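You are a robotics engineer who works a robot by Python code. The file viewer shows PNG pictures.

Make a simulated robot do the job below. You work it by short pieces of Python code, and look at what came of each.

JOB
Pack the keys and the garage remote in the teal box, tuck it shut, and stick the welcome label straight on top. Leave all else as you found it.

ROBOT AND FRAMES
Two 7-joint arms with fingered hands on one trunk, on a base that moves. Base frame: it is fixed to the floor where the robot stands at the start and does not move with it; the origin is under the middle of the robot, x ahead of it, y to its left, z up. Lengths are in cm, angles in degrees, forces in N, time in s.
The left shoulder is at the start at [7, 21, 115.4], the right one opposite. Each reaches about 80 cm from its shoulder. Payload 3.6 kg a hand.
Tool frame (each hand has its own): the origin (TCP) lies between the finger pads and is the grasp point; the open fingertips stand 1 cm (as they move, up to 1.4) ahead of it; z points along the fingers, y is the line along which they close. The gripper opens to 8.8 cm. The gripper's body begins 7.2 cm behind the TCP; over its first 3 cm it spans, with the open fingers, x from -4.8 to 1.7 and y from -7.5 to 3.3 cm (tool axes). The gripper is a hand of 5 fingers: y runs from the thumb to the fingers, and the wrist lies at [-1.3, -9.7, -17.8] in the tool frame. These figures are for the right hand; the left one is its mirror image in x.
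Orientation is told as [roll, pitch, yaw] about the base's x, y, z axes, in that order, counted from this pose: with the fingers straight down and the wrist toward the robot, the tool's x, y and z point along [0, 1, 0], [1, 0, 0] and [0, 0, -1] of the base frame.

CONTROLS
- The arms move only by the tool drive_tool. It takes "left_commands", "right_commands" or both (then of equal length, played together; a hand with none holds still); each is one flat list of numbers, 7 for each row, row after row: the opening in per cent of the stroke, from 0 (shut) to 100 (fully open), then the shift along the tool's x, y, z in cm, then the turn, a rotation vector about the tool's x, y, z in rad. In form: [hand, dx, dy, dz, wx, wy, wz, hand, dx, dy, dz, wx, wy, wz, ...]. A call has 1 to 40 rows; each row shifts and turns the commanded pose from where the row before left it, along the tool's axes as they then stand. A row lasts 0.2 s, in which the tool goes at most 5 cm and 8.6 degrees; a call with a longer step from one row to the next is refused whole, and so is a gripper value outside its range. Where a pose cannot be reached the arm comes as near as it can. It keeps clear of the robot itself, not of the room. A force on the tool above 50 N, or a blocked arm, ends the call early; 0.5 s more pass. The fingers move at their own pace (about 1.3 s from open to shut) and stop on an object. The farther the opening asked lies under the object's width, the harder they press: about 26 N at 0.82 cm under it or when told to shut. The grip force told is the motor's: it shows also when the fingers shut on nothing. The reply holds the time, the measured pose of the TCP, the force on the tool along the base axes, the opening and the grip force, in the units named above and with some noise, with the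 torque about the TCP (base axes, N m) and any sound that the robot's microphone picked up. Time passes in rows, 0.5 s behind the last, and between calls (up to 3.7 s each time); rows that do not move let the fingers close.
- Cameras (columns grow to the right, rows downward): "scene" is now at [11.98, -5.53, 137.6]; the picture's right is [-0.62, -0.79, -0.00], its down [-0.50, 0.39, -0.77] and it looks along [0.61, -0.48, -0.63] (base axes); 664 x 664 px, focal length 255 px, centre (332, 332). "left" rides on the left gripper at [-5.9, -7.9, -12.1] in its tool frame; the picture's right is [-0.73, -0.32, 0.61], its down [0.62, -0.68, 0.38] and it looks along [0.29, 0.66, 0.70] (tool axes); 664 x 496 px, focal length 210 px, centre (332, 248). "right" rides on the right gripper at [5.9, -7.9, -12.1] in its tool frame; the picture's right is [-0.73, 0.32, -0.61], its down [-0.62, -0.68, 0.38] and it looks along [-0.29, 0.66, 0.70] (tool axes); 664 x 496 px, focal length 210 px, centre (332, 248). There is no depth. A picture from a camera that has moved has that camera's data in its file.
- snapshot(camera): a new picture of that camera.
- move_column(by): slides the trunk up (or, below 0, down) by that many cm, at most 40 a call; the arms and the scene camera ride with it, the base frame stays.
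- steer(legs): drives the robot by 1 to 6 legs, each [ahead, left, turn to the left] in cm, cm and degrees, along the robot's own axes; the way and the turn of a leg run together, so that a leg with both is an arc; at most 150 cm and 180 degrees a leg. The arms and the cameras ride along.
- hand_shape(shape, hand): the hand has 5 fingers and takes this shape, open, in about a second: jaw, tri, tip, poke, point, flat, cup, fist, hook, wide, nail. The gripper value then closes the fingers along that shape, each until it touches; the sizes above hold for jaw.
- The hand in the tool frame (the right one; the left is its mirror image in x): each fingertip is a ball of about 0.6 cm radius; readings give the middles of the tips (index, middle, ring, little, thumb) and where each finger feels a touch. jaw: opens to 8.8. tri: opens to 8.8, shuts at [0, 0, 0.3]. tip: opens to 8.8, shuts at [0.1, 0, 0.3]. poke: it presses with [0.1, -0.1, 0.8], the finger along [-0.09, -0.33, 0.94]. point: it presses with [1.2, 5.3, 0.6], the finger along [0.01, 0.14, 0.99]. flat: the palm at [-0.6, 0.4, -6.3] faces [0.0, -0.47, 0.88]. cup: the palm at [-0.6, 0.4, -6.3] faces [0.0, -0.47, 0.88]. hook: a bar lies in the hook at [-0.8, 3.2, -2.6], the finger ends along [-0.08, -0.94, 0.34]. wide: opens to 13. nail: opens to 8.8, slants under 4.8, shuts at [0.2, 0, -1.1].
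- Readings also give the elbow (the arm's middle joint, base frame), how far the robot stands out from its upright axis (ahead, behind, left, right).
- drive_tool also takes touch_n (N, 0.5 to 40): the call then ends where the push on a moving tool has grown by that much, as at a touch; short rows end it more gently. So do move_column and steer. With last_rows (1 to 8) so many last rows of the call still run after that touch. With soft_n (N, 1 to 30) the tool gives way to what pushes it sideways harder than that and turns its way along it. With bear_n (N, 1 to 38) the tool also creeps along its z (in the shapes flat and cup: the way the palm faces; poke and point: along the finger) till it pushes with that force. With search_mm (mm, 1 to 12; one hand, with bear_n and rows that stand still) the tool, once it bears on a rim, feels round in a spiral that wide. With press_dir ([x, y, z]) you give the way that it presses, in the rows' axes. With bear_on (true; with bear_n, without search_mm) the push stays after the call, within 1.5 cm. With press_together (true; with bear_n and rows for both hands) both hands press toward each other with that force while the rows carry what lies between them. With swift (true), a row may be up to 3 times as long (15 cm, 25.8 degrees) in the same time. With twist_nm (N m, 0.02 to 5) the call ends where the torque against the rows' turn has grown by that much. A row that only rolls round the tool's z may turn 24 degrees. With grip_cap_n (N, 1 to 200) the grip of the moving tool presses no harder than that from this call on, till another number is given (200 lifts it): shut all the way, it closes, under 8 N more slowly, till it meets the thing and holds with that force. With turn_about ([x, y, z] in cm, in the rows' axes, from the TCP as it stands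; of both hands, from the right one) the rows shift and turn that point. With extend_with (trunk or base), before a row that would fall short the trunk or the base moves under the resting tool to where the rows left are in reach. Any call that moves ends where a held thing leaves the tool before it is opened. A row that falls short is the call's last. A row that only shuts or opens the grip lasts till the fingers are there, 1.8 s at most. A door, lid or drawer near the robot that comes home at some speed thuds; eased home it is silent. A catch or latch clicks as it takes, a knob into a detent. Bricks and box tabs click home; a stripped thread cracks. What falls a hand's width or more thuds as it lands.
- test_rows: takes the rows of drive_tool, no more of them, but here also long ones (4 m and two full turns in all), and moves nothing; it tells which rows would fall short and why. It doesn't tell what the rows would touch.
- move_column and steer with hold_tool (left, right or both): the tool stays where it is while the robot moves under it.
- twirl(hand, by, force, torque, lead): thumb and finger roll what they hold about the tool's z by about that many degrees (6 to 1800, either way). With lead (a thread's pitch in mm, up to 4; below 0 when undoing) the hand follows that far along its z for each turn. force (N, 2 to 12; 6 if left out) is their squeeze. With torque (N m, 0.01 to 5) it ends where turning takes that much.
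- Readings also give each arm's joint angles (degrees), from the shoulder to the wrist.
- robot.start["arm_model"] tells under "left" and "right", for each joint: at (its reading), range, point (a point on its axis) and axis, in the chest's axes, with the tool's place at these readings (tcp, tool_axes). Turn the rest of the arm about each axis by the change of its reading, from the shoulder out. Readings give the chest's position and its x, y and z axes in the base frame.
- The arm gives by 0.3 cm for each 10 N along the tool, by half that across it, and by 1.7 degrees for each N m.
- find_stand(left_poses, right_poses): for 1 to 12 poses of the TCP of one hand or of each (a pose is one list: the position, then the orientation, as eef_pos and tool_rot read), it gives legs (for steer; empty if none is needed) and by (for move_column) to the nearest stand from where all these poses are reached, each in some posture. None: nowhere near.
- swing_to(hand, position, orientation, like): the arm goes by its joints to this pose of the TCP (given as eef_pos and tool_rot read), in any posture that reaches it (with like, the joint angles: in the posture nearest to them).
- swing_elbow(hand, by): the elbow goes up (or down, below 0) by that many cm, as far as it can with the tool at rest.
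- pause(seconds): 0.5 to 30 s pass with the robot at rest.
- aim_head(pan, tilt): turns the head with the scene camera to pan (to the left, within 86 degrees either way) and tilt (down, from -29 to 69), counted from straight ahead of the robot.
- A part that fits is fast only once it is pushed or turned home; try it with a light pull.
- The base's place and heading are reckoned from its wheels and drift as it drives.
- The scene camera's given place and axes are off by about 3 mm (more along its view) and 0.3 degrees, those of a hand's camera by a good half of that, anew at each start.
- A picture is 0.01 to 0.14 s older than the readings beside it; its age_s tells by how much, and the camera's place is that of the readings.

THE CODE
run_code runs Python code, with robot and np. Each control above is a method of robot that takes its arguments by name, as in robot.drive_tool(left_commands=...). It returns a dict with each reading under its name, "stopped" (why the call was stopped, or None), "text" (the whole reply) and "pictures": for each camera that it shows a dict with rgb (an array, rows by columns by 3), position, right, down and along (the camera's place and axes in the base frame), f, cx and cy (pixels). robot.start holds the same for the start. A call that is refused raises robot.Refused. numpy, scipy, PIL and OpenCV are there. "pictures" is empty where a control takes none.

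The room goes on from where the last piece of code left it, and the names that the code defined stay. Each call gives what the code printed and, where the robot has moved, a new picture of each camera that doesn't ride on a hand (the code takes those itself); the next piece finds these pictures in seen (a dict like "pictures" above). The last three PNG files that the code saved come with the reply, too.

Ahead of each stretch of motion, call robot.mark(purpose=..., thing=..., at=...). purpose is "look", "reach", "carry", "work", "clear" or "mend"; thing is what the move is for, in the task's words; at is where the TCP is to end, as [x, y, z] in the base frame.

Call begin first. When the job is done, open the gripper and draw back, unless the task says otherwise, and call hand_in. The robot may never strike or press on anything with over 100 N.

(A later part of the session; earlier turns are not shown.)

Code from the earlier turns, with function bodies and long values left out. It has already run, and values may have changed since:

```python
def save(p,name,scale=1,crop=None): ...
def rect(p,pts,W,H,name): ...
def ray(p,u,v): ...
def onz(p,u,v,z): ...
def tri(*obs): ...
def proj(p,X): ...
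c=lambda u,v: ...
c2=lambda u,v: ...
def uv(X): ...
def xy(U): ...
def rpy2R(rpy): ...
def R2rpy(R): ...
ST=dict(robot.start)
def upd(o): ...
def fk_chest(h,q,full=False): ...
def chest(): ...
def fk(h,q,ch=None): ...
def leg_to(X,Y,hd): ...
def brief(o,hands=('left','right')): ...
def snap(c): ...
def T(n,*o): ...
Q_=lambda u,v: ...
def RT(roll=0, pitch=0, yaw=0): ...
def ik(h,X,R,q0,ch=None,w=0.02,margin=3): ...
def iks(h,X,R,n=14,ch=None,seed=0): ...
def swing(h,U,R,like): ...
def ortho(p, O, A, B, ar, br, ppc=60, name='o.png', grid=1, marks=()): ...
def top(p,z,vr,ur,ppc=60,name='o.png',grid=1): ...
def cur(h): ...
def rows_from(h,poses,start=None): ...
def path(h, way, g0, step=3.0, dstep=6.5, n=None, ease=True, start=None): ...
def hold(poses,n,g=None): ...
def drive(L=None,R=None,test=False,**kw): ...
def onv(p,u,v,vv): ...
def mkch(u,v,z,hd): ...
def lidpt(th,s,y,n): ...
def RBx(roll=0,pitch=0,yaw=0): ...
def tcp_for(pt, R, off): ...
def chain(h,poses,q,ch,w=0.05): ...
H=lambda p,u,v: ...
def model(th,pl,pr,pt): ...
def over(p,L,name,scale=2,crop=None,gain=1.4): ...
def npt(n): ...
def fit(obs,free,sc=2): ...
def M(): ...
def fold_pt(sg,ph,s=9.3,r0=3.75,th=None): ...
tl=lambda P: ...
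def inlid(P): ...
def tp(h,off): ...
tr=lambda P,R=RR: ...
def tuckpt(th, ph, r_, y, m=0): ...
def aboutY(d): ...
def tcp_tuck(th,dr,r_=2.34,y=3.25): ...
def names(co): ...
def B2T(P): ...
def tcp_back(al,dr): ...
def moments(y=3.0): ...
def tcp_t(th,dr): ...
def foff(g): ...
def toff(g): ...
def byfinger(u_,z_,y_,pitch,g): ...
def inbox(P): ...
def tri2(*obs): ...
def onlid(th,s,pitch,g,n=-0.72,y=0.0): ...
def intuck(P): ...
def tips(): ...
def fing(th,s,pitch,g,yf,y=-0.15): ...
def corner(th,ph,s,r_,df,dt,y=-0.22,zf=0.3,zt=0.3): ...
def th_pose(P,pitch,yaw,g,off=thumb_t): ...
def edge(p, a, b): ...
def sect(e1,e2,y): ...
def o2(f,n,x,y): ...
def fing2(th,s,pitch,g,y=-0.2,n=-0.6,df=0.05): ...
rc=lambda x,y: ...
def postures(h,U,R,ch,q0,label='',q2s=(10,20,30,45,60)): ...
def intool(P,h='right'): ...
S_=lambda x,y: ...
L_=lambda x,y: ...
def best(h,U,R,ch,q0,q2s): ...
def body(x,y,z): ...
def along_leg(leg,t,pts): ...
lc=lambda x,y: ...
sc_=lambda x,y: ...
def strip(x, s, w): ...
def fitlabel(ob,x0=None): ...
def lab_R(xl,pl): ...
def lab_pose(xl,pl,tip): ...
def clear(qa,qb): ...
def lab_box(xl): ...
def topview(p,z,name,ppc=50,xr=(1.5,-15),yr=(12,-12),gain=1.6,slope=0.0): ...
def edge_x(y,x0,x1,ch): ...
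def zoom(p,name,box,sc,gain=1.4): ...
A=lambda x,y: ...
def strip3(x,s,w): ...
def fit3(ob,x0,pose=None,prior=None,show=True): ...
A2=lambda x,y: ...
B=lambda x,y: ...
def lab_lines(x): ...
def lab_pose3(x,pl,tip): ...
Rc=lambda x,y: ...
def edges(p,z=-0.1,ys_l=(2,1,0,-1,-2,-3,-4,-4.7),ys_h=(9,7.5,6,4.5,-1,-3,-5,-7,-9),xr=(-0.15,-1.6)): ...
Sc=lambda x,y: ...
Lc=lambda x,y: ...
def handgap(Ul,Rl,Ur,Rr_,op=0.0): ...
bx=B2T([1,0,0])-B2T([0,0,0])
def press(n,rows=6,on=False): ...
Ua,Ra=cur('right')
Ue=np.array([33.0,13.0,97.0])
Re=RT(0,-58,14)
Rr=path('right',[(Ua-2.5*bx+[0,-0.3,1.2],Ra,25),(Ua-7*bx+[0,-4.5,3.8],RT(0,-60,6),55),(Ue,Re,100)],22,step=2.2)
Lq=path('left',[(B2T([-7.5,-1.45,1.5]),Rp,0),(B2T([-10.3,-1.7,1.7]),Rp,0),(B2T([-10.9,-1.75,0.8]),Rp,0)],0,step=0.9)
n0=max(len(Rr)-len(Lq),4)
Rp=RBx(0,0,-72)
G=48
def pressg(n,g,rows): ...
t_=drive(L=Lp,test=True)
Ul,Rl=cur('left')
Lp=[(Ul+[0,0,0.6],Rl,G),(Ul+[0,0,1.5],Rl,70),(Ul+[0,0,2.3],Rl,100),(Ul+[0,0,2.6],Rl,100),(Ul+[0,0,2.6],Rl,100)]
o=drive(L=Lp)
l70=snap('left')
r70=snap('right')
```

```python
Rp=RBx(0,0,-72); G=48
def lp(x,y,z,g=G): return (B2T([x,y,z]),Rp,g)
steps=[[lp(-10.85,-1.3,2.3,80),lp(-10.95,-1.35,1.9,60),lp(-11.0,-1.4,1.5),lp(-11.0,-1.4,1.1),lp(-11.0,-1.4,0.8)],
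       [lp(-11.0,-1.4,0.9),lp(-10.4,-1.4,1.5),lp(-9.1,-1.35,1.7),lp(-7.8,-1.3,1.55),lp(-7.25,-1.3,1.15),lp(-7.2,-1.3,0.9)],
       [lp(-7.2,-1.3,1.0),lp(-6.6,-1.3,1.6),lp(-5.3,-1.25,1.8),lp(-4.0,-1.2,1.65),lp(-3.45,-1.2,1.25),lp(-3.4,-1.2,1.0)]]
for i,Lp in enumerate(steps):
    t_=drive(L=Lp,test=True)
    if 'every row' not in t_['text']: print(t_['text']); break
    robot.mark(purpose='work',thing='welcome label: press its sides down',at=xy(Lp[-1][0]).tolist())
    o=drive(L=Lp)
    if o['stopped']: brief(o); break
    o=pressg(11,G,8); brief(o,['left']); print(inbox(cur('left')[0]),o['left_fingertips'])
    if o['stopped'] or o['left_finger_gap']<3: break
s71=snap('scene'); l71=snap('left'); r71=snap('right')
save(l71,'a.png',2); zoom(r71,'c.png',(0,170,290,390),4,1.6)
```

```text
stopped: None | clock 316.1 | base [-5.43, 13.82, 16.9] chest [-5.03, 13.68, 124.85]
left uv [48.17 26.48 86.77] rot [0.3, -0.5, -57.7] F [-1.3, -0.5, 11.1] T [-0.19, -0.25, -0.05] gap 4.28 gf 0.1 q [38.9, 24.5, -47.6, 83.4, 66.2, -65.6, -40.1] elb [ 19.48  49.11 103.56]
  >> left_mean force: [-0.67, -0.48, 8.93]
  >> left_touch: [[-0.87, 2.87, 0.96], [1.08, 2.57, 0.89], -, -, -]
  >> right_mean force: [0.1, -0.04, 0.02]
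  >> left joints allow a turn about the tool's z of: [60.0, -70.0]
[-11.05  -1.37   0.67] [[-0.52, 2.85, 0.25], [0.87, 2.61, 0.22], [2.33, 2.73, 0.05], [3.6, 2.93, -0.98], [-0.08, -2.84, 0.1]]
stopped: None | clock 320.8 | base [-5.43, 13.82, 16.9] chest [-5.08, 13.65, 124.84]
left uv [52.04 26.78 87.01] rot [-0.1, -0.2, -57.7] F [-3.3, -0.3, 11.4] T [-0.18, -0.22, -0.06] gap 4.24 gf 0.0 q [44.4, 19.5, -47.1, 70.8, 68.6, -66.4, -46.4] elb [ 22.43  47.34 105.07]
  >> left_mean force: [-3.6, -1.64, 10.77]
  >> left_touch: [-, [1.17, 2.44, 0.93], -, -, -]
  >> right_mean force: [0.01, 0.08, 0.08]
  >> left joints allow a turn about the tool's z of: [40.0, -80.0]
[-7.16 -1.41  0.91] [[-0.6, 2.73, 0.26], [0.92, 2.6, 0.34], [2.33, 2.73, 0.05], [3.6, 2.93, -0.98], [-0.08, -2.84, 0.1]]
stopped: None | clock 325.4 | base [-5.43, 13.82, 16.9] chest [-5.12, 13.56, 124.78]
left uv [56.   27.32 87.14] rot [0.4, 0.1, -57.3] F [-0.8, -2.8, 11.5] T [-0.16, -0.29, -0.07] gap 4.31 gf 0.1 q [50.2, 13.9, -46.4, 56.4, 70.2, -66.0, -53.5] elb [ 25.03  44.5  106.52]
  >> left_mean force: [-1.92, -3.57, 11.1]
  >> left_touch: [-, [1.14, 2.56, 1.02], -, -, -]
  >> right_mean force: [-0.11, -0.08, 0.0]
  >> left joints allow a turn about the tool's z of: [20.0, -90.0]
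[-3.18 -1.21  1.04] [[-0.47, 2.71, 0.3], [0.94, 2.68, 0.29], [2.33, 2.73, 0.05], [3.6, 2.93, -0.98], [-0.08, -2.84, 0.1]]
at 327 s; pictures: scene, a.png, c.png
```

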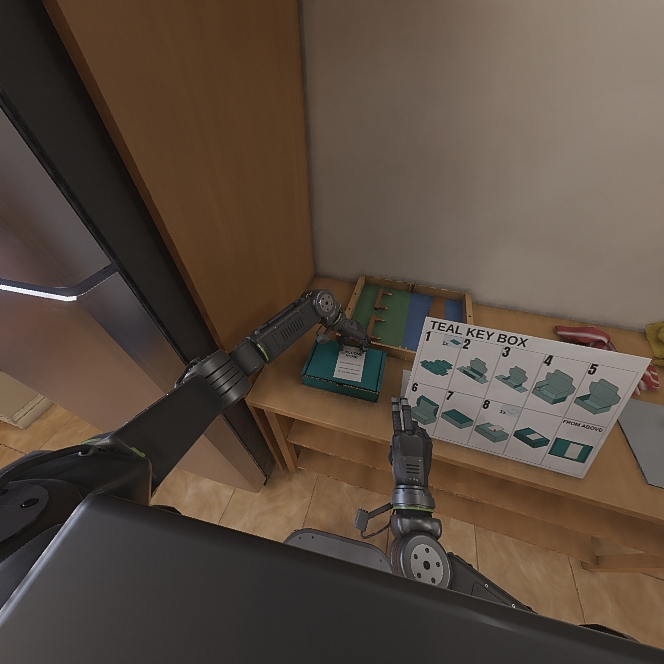

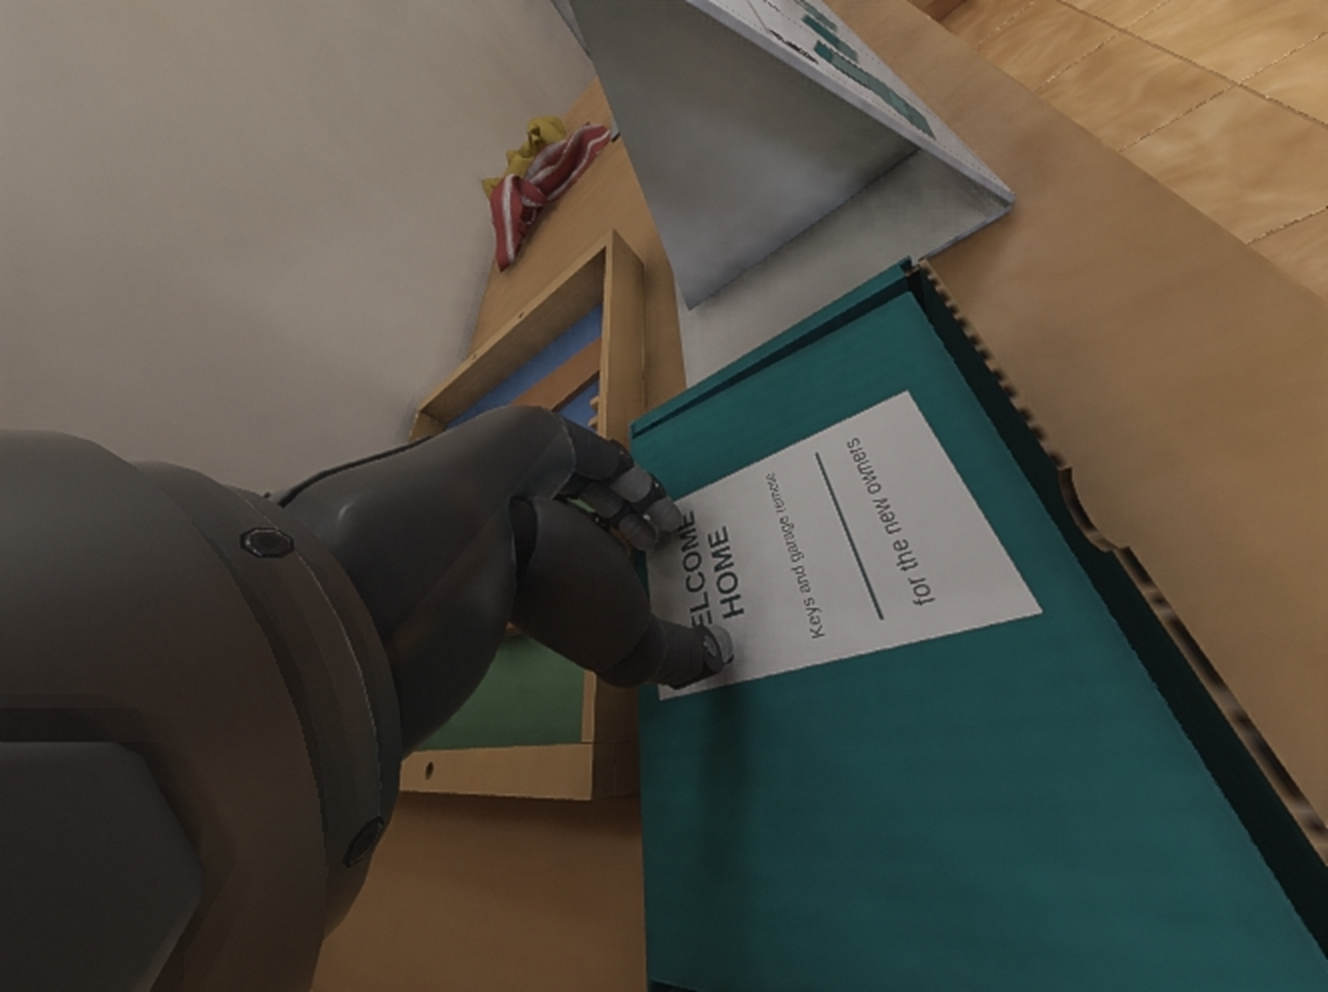

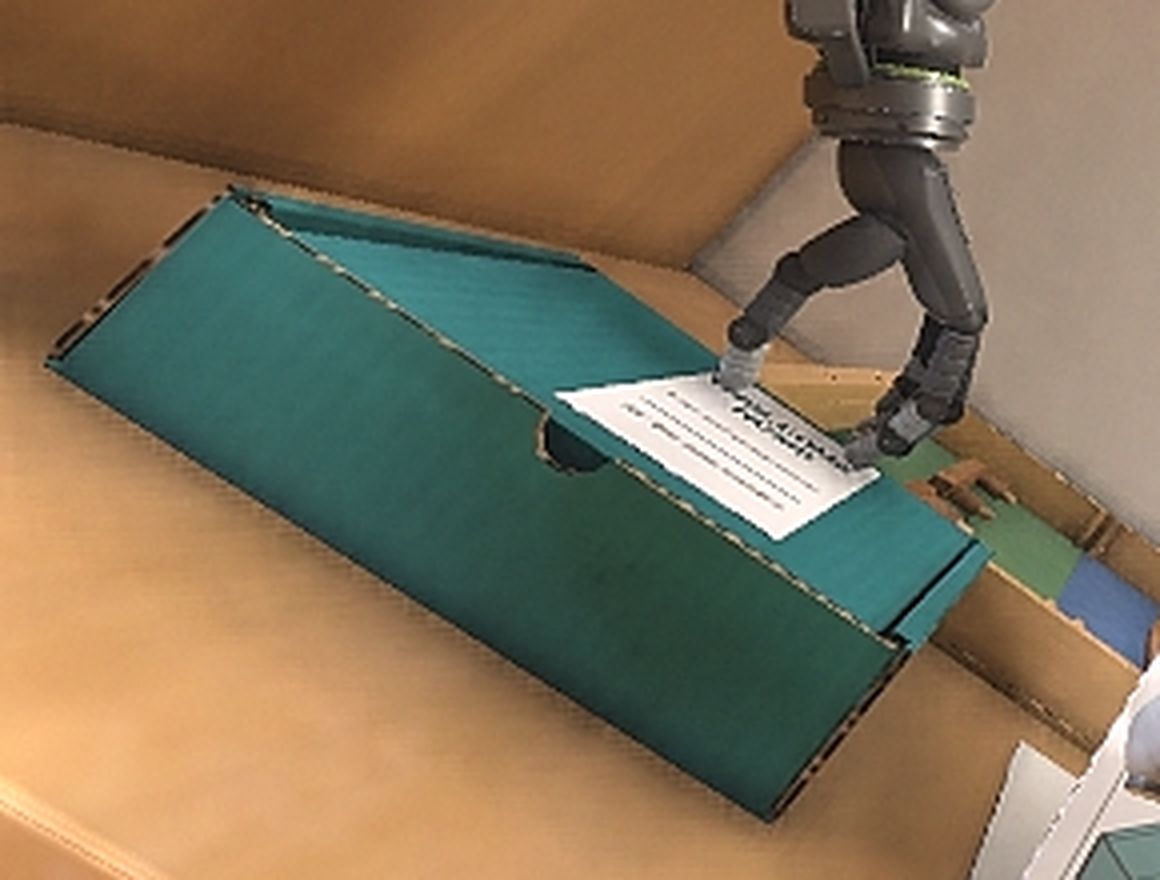

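```python
Ul,Rl=cur('left'); qa=np.array(ST['left_joint angles'])
Ue=np.array([37.0,31.0,103.0]); Re=RT(0,-32,-15)
Lp=path('left',[(Ul+[-0.5,0,3.5],RBx(0,-3,-68),60),(np.array([49.0,27.5,97.5]),RT(0,-17,-40),100),(Ue,Re,100)],G,step=2.6,dstep=5.5)
for U_,R_,g_ in Lp[::3]+[Lp[-1]]:
    print(U_.round(0),handgap(U_,R_,*cur('right'),4.3)[0],best('left',U_,R_,chest(),qa,(14,)))
t_=drive(L=Lp,test=True); print(len(Lp),t_['text'])
if 'every row' in t_['text']:
    robot.mark(purpose='clear',thing='welcome label and teal box',at=xy(Ue).tolist())
    o=drive(L=Lp); brief(o)
    s72=snap('scene'); l72=snap('left'); r72=snap('right')
    save(l72,'a.png',2); zoom(s72,'b.png',(285,300,425,430),9); zoom(r72,'c.png',(0,170,290,390),4,1.6)
```

```text
[56. 27. 88.] 18.9 [([50, 14, -44, 58, 69, -67, -52], [25.0, 45.0, 107.0])]
[54. 27. 93.] 16.9 [([38, 14, -27, 81, 55, -73, -38], [21.0, 45.0, 103.0])]
[50. 27. 97.] 14.4 [([24, 14, -18, 105, 44, -73, -22], [15.0, 44.0, 98.0])]
[ 44.  28. 100.] 13.7 [([10, 14, -14, 126, 30, -71, -9], [8.0, 44.0, 96.0])]
[ 38.  31. 103.] 14.7 [([-7, 14, -11, 145, 16, -66, 0], [-0.0, 43.0, 95.0])]
[ 37.  31. 103.] 15.0 [([-10, 14, -10, 147, 14, -65, 2], [-2.0, 43.0, 95.0])]
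14 left hand would fall short: row 13, 14 (row 13: joint 4 at its end (1 is at the shoulder); short by 0.7 cm and 1.0 degrees; the last pose is in reach with the trunk moved by 5.0 cm; with extend_with the robot looks for a place from which the rows are in reach)
left fingertips at the last pose, as now bent (base frame): [[33.9, 35.9, 103.8], [34.0, 37.3, 103.9], [34.0, 38.7, 104.2], [33.7, 40.1, 105.1], [29.1, 36.9, 101.1]]
at 330 s; pictures: scene
```

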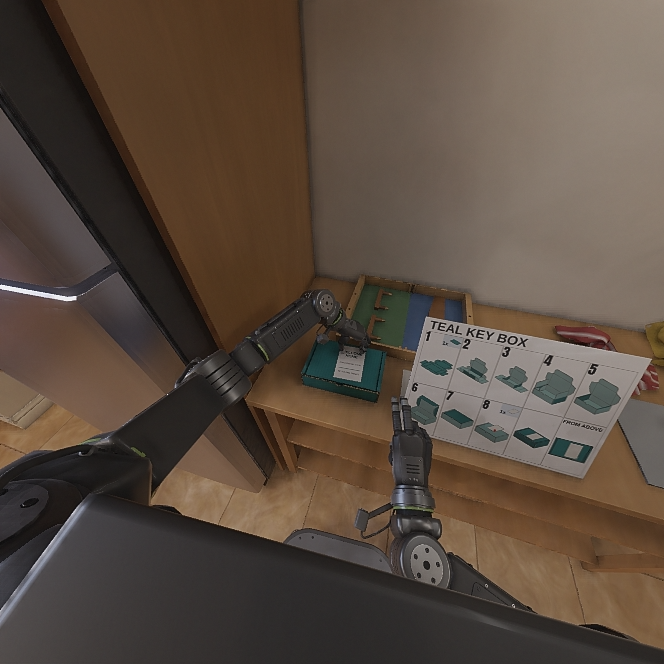

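```python
Ue=np.array([38.5,33.0,100.5]); Re=RT(0,-44,-14)
Lp=path('left',[(Ul+[-0.5,0,3.5],RBx(0,-4,-68),60),(np.array([49.5,28.0,96.5]),RT(0,-22,-40),100),(Ue,Re,100)],G,step=2.6,dstep=6)
for U_,R_,g_ in Lp[::3]+[Lp[-1]]:
    print(U_.round(0),handgap(U_,R_,*cur('right'),4.3)[0],best('left',U_,R_,chest(),qa,(14,)))
t_=drive(L=Lp,test=True); print(len(Lp),t_['text'])
if 'every row' in t_['text']:
    robot.mark(purpose='clear',thing='welcome label and teal box',at=xy(Ue).tolist())
    o=drive(L=Lp); brief(o)
    s72=snap('scene'); l72=snap('left'); r72=snap('right')
    save(l72,'a.png',2); zoom(s72,'b.png',(285,300,425,430),9); zoom(r72,'c.png',(0,170,290,390),4,1.6)
```

```text
[56. 27. 88.] 18.9 [([49, 14, -44, 59, 69, -67, -52], [25.0, 45.0, 107.0])]
[54. 27. 93.] 17.0 [([36, 14, -25, 82, 56, -71, -39], [20.0, 45.0, 102.0])]
[50. 28. 96.] 14.8 [([20, 14, -16, 105, 46, -67, -26], [13.0, 44.0, 98.0])]
[45. 30. 99.] 14.5 [([2, 14, -11, 124, 34, -56, -17], [4.0, 44.0, 95.0])]
[ 39.  33. 100.] 14.4 [([-17, 14, -6, 138, 23, -40, -9], [-5.0, 42.0, 95.0])]
[ 38.  33. 100.] 14.2 [([-20, 14, -6, 139, 22, -37, -8], [-7.0, 42.0, 96.0])]
14 every row is in reach
left fingertips at the last pose, as now bent (base frame): [[34.7, 38.2, 101.8], [34.8, 39.7, 101.8], [34.7, 41.0, 102.1], [34.2, 42.4, 102.9], [30.6, 39.1, 98.1]]
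stopped: None | clock 335.4 | base [-5.43, 13.82, 16.9] chest [-5.13, 13.74, 124.88]
left uv [ 38.44  33.01 100.28] rot [0.4, -42.9, -4.6] F [0.4, -0.2, -0.5] T [0.0, 0.03, -0.01] gap 8.07 gf 0.1 q [-18.1, 25.1, -10.9, 139.8, 9.2, -35.0, 11.2] elb [-6.19 47.64 97.37]
right uv [33.32 12.75 97.12] rot [0.0, -57.7, 23.5] F [-0.8, -0.5, -0.2] T [0.02, 0.03, 0.01] gap 8.1 gf 0.0 q [-7.6, 36.1, -63.4, 131.5, 95.9, 62.6, -93.8] elb [  6.95 -21.8   98.23]
  >> left joints allow a turn about the tool's z of: [260.0, -30.0]
at 337 s; pictures: scene, a.png, b.png, c.png
```

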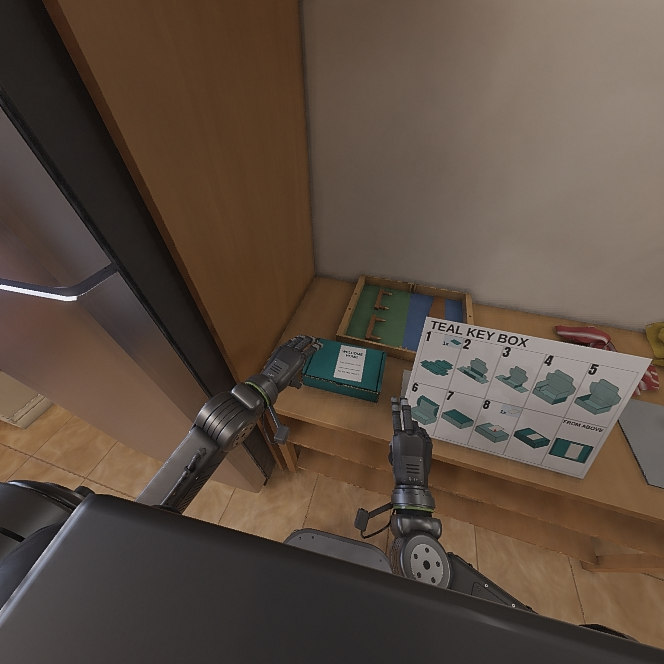

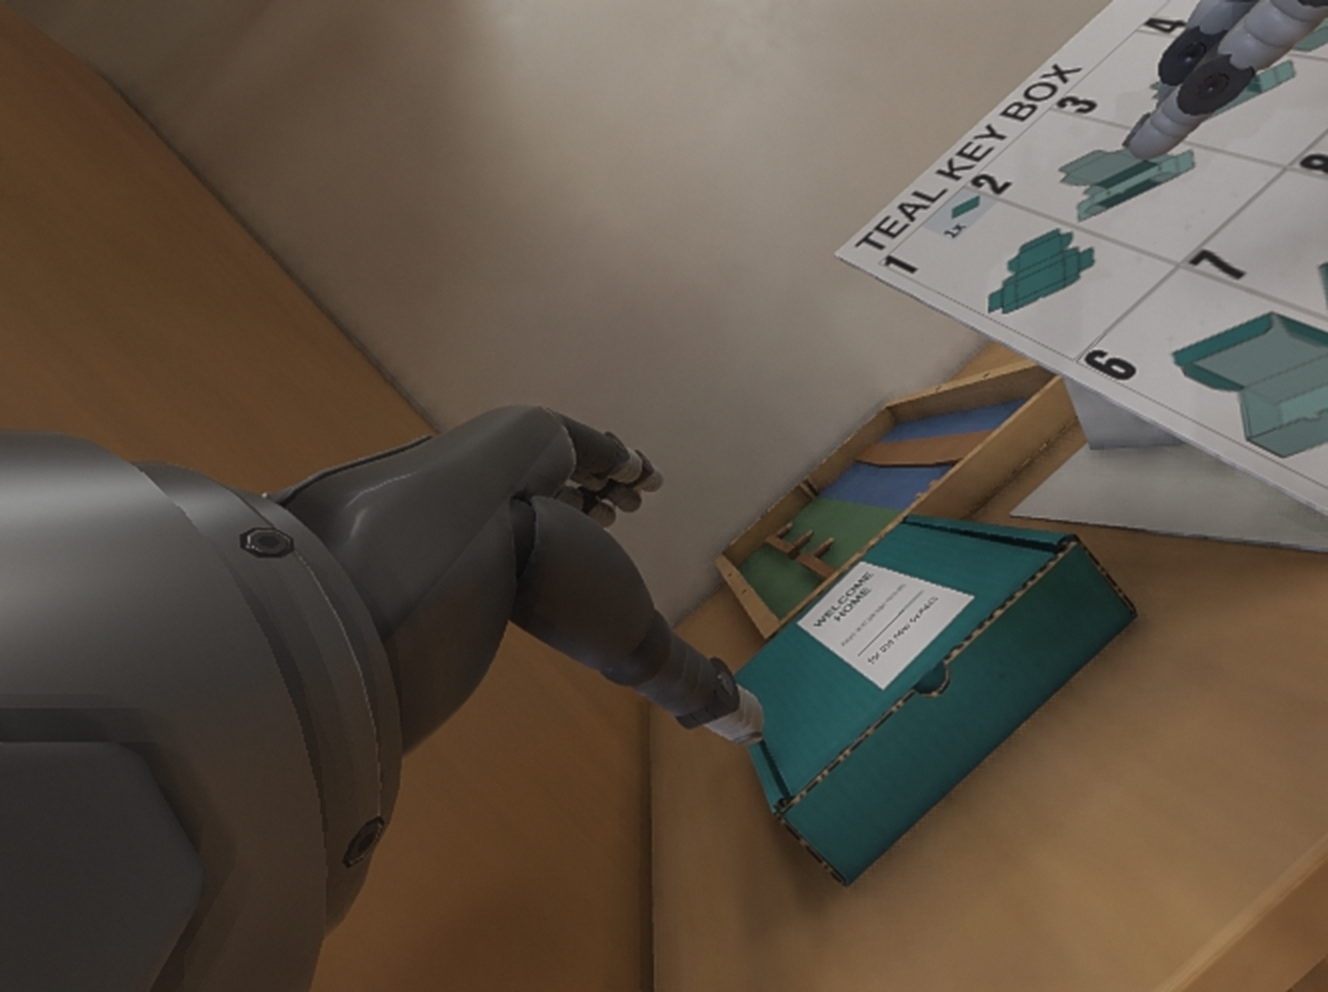

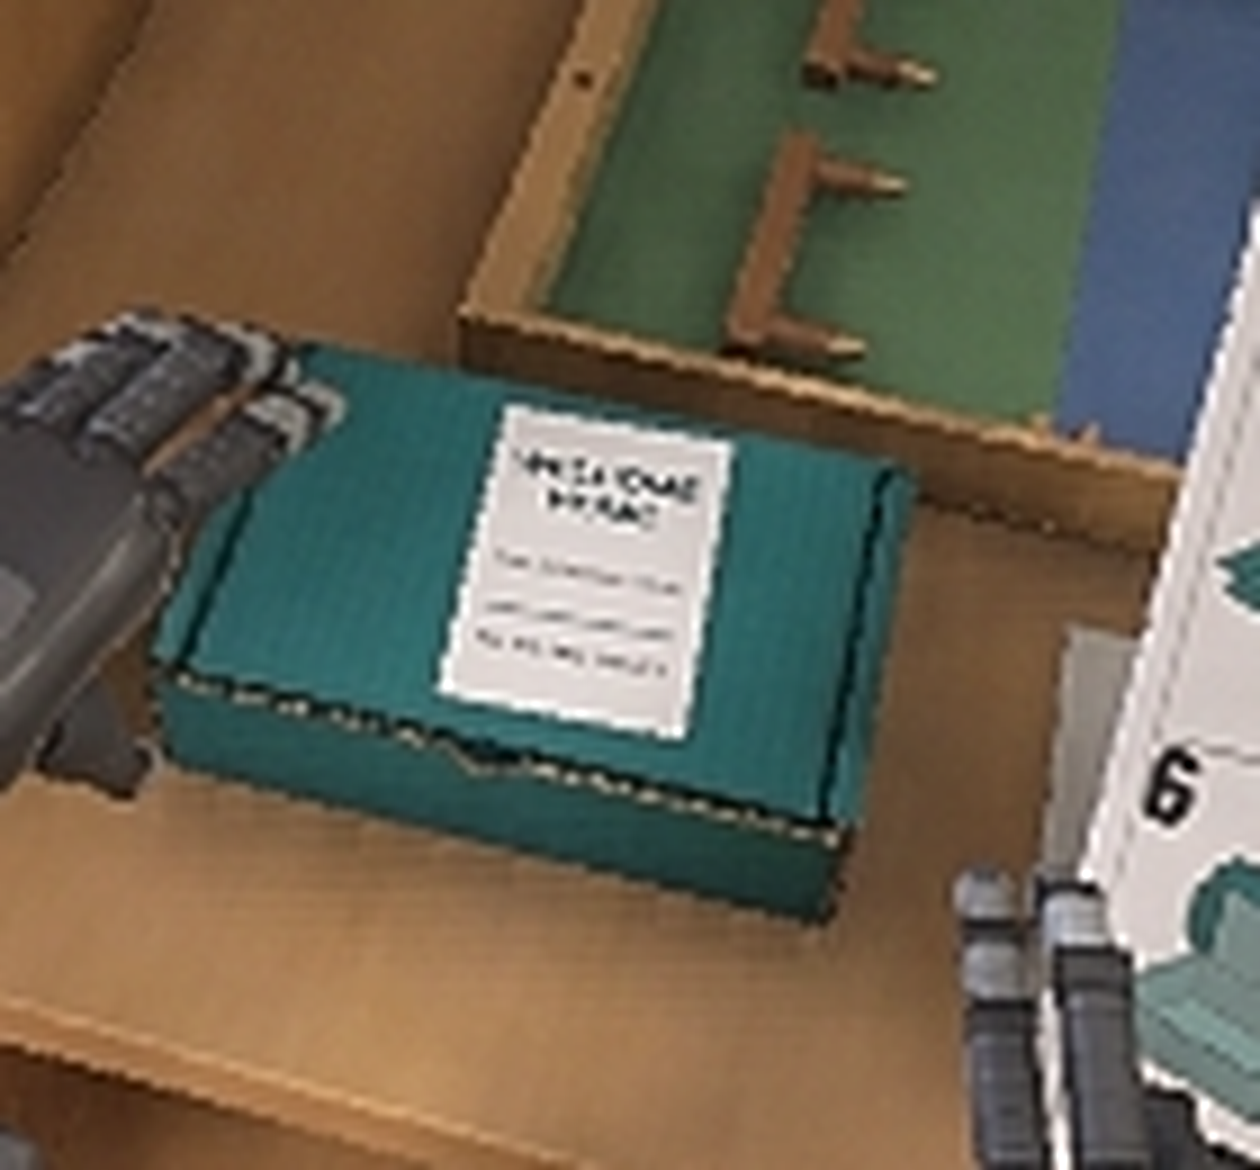

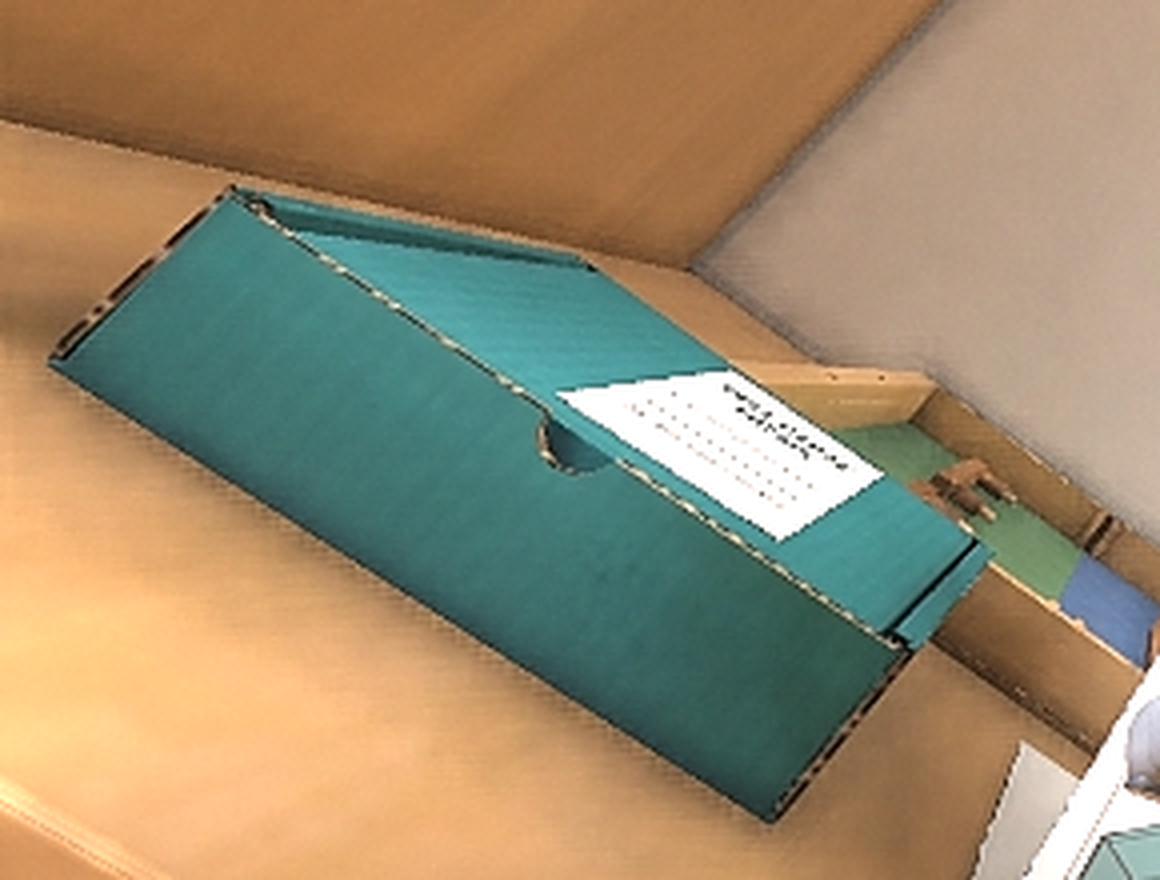

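```python
raw,xs,ys=topview(l71,-0.08,'a.png',slope=0.035)
def P_(p,a,b):
    z=-0.3
    for _ in range(3): X=inbox(uv(onz(p,a,b,86.1+z))); z=-0.08+0.035*X[0]
    return X[:2]
ang=lambda a,b: np.degrees(np.arctan2(*(b-a)[::-1]))
tn_,fn_,ff_=[P_(l71,a/2,b/2) for a,b in ((660,699),(1042,612),(908,390))]
f1,f2=[P_(l71,a/2,b/2) for a,b in ((1320,945),(911,293))]
print('long edge',ang(fn_,tn_),'short edge',ang(ff_,fn_)-90,'lid front',ang(f2,f1)-90,'corners',tn_,fn_,ff_)
topview(s72,-0.08,'b.png',slope=0.035,gain=1.3)
save(robot.start['pictures']['scene'],'c.png',1.5)
```

```text
long edge 1.9065479926955387 short edge 1.6284995792767347 lid front -0.9824369152748034 corners [-1.23  2.63] [-12.71   2.25] [-12.49  -5.44]
at 337 s; pictures: a.png, b.png, c.png
```

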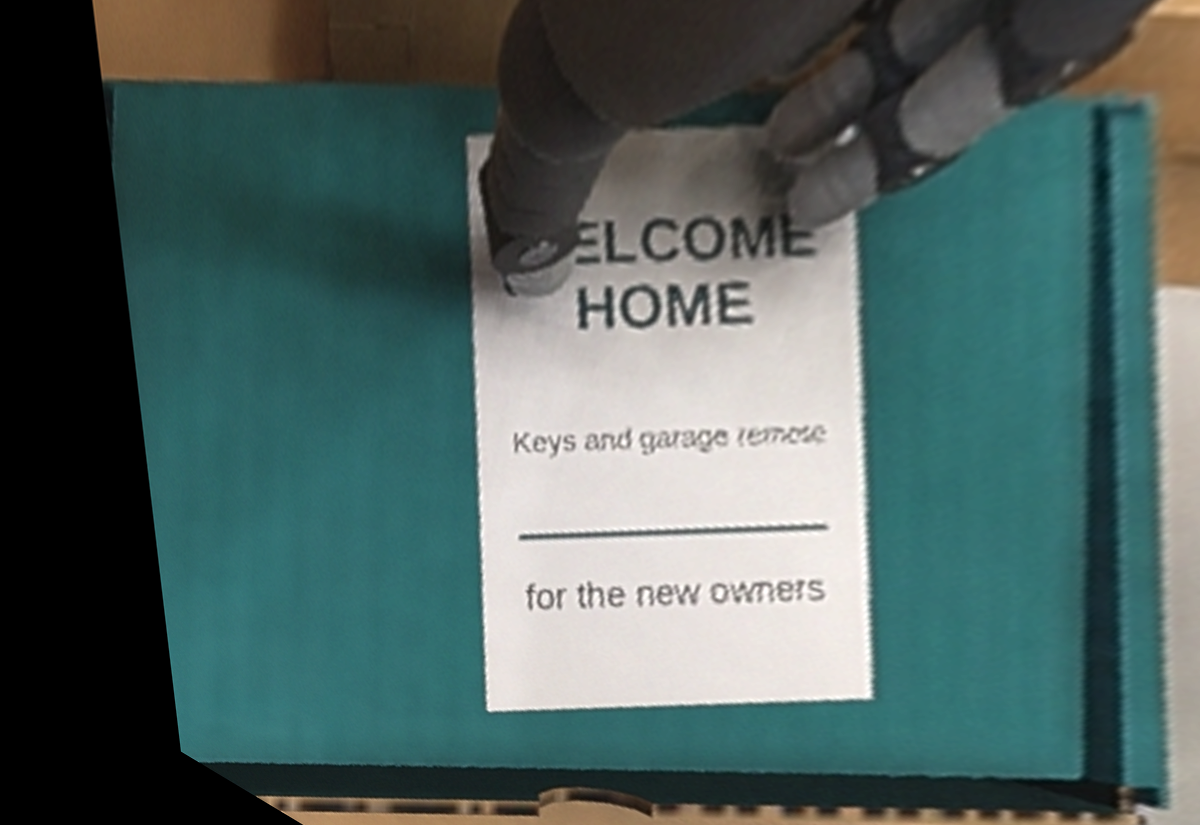

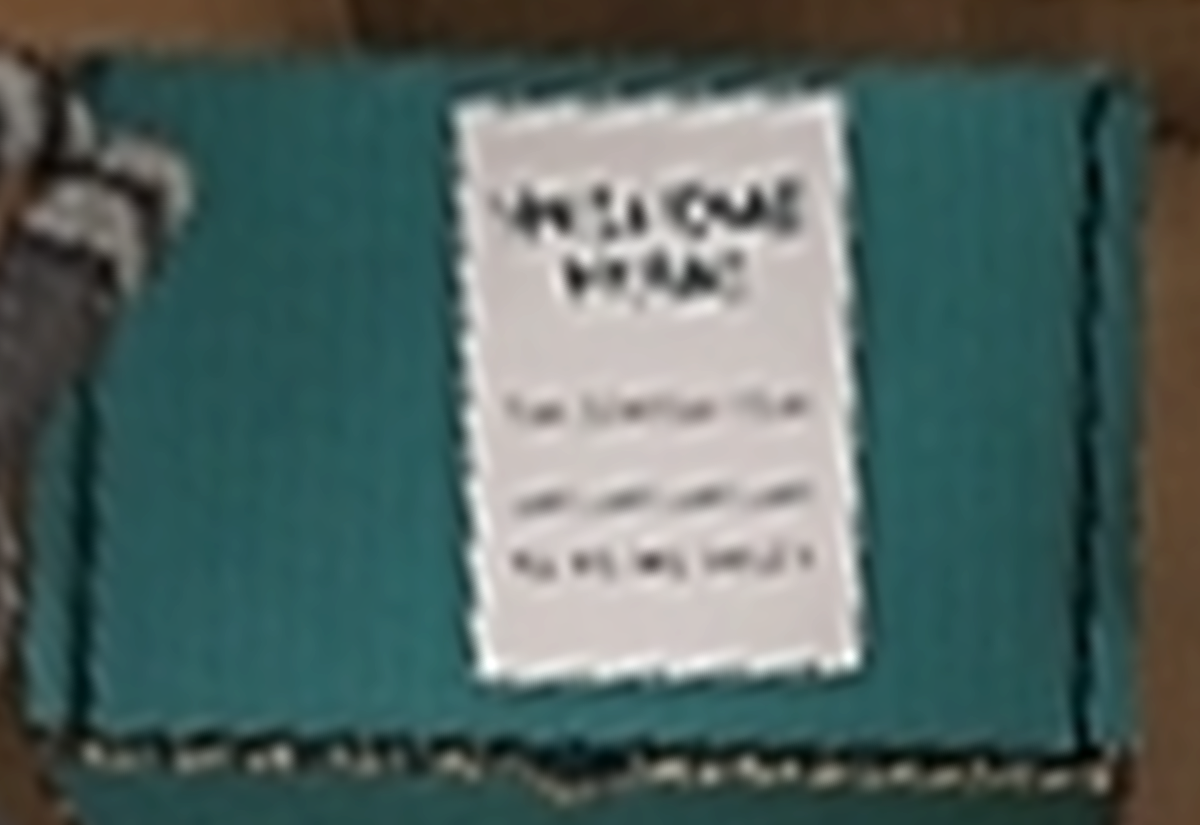

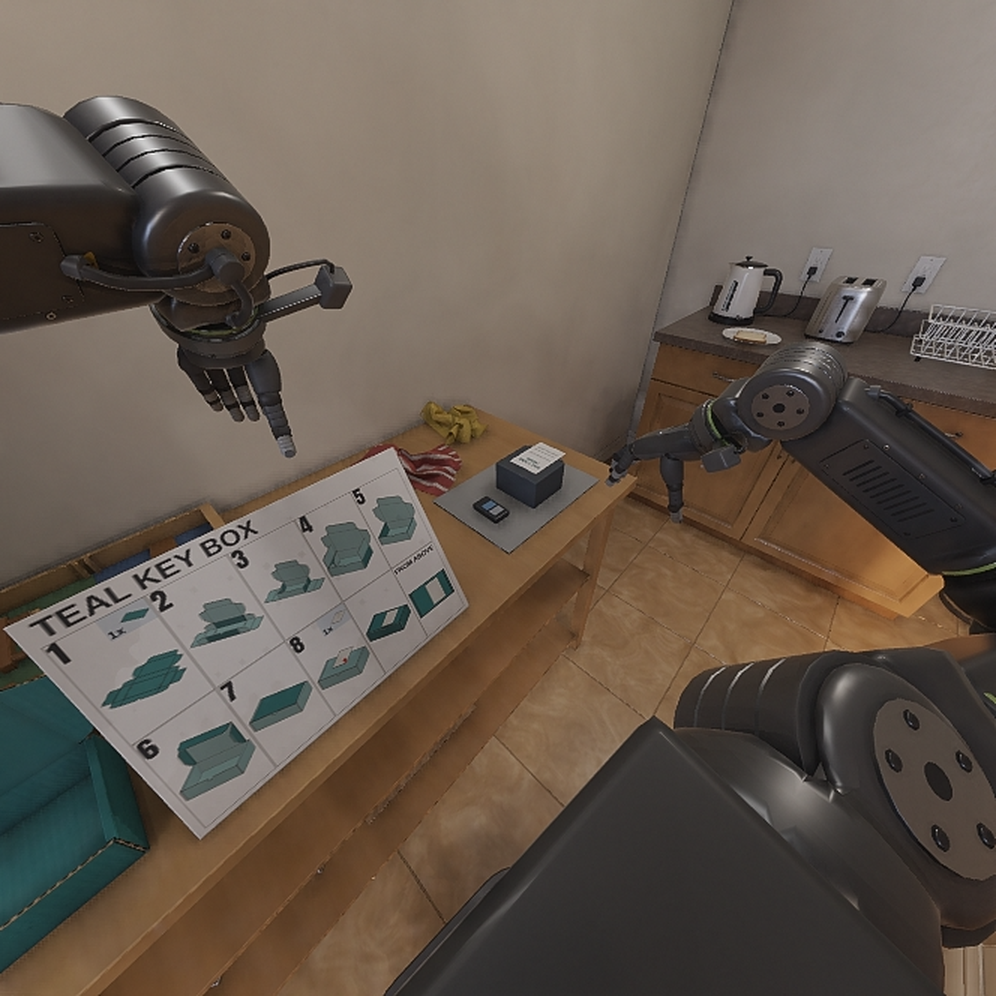

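Request:
hand_in()

```text
Handed in.
```

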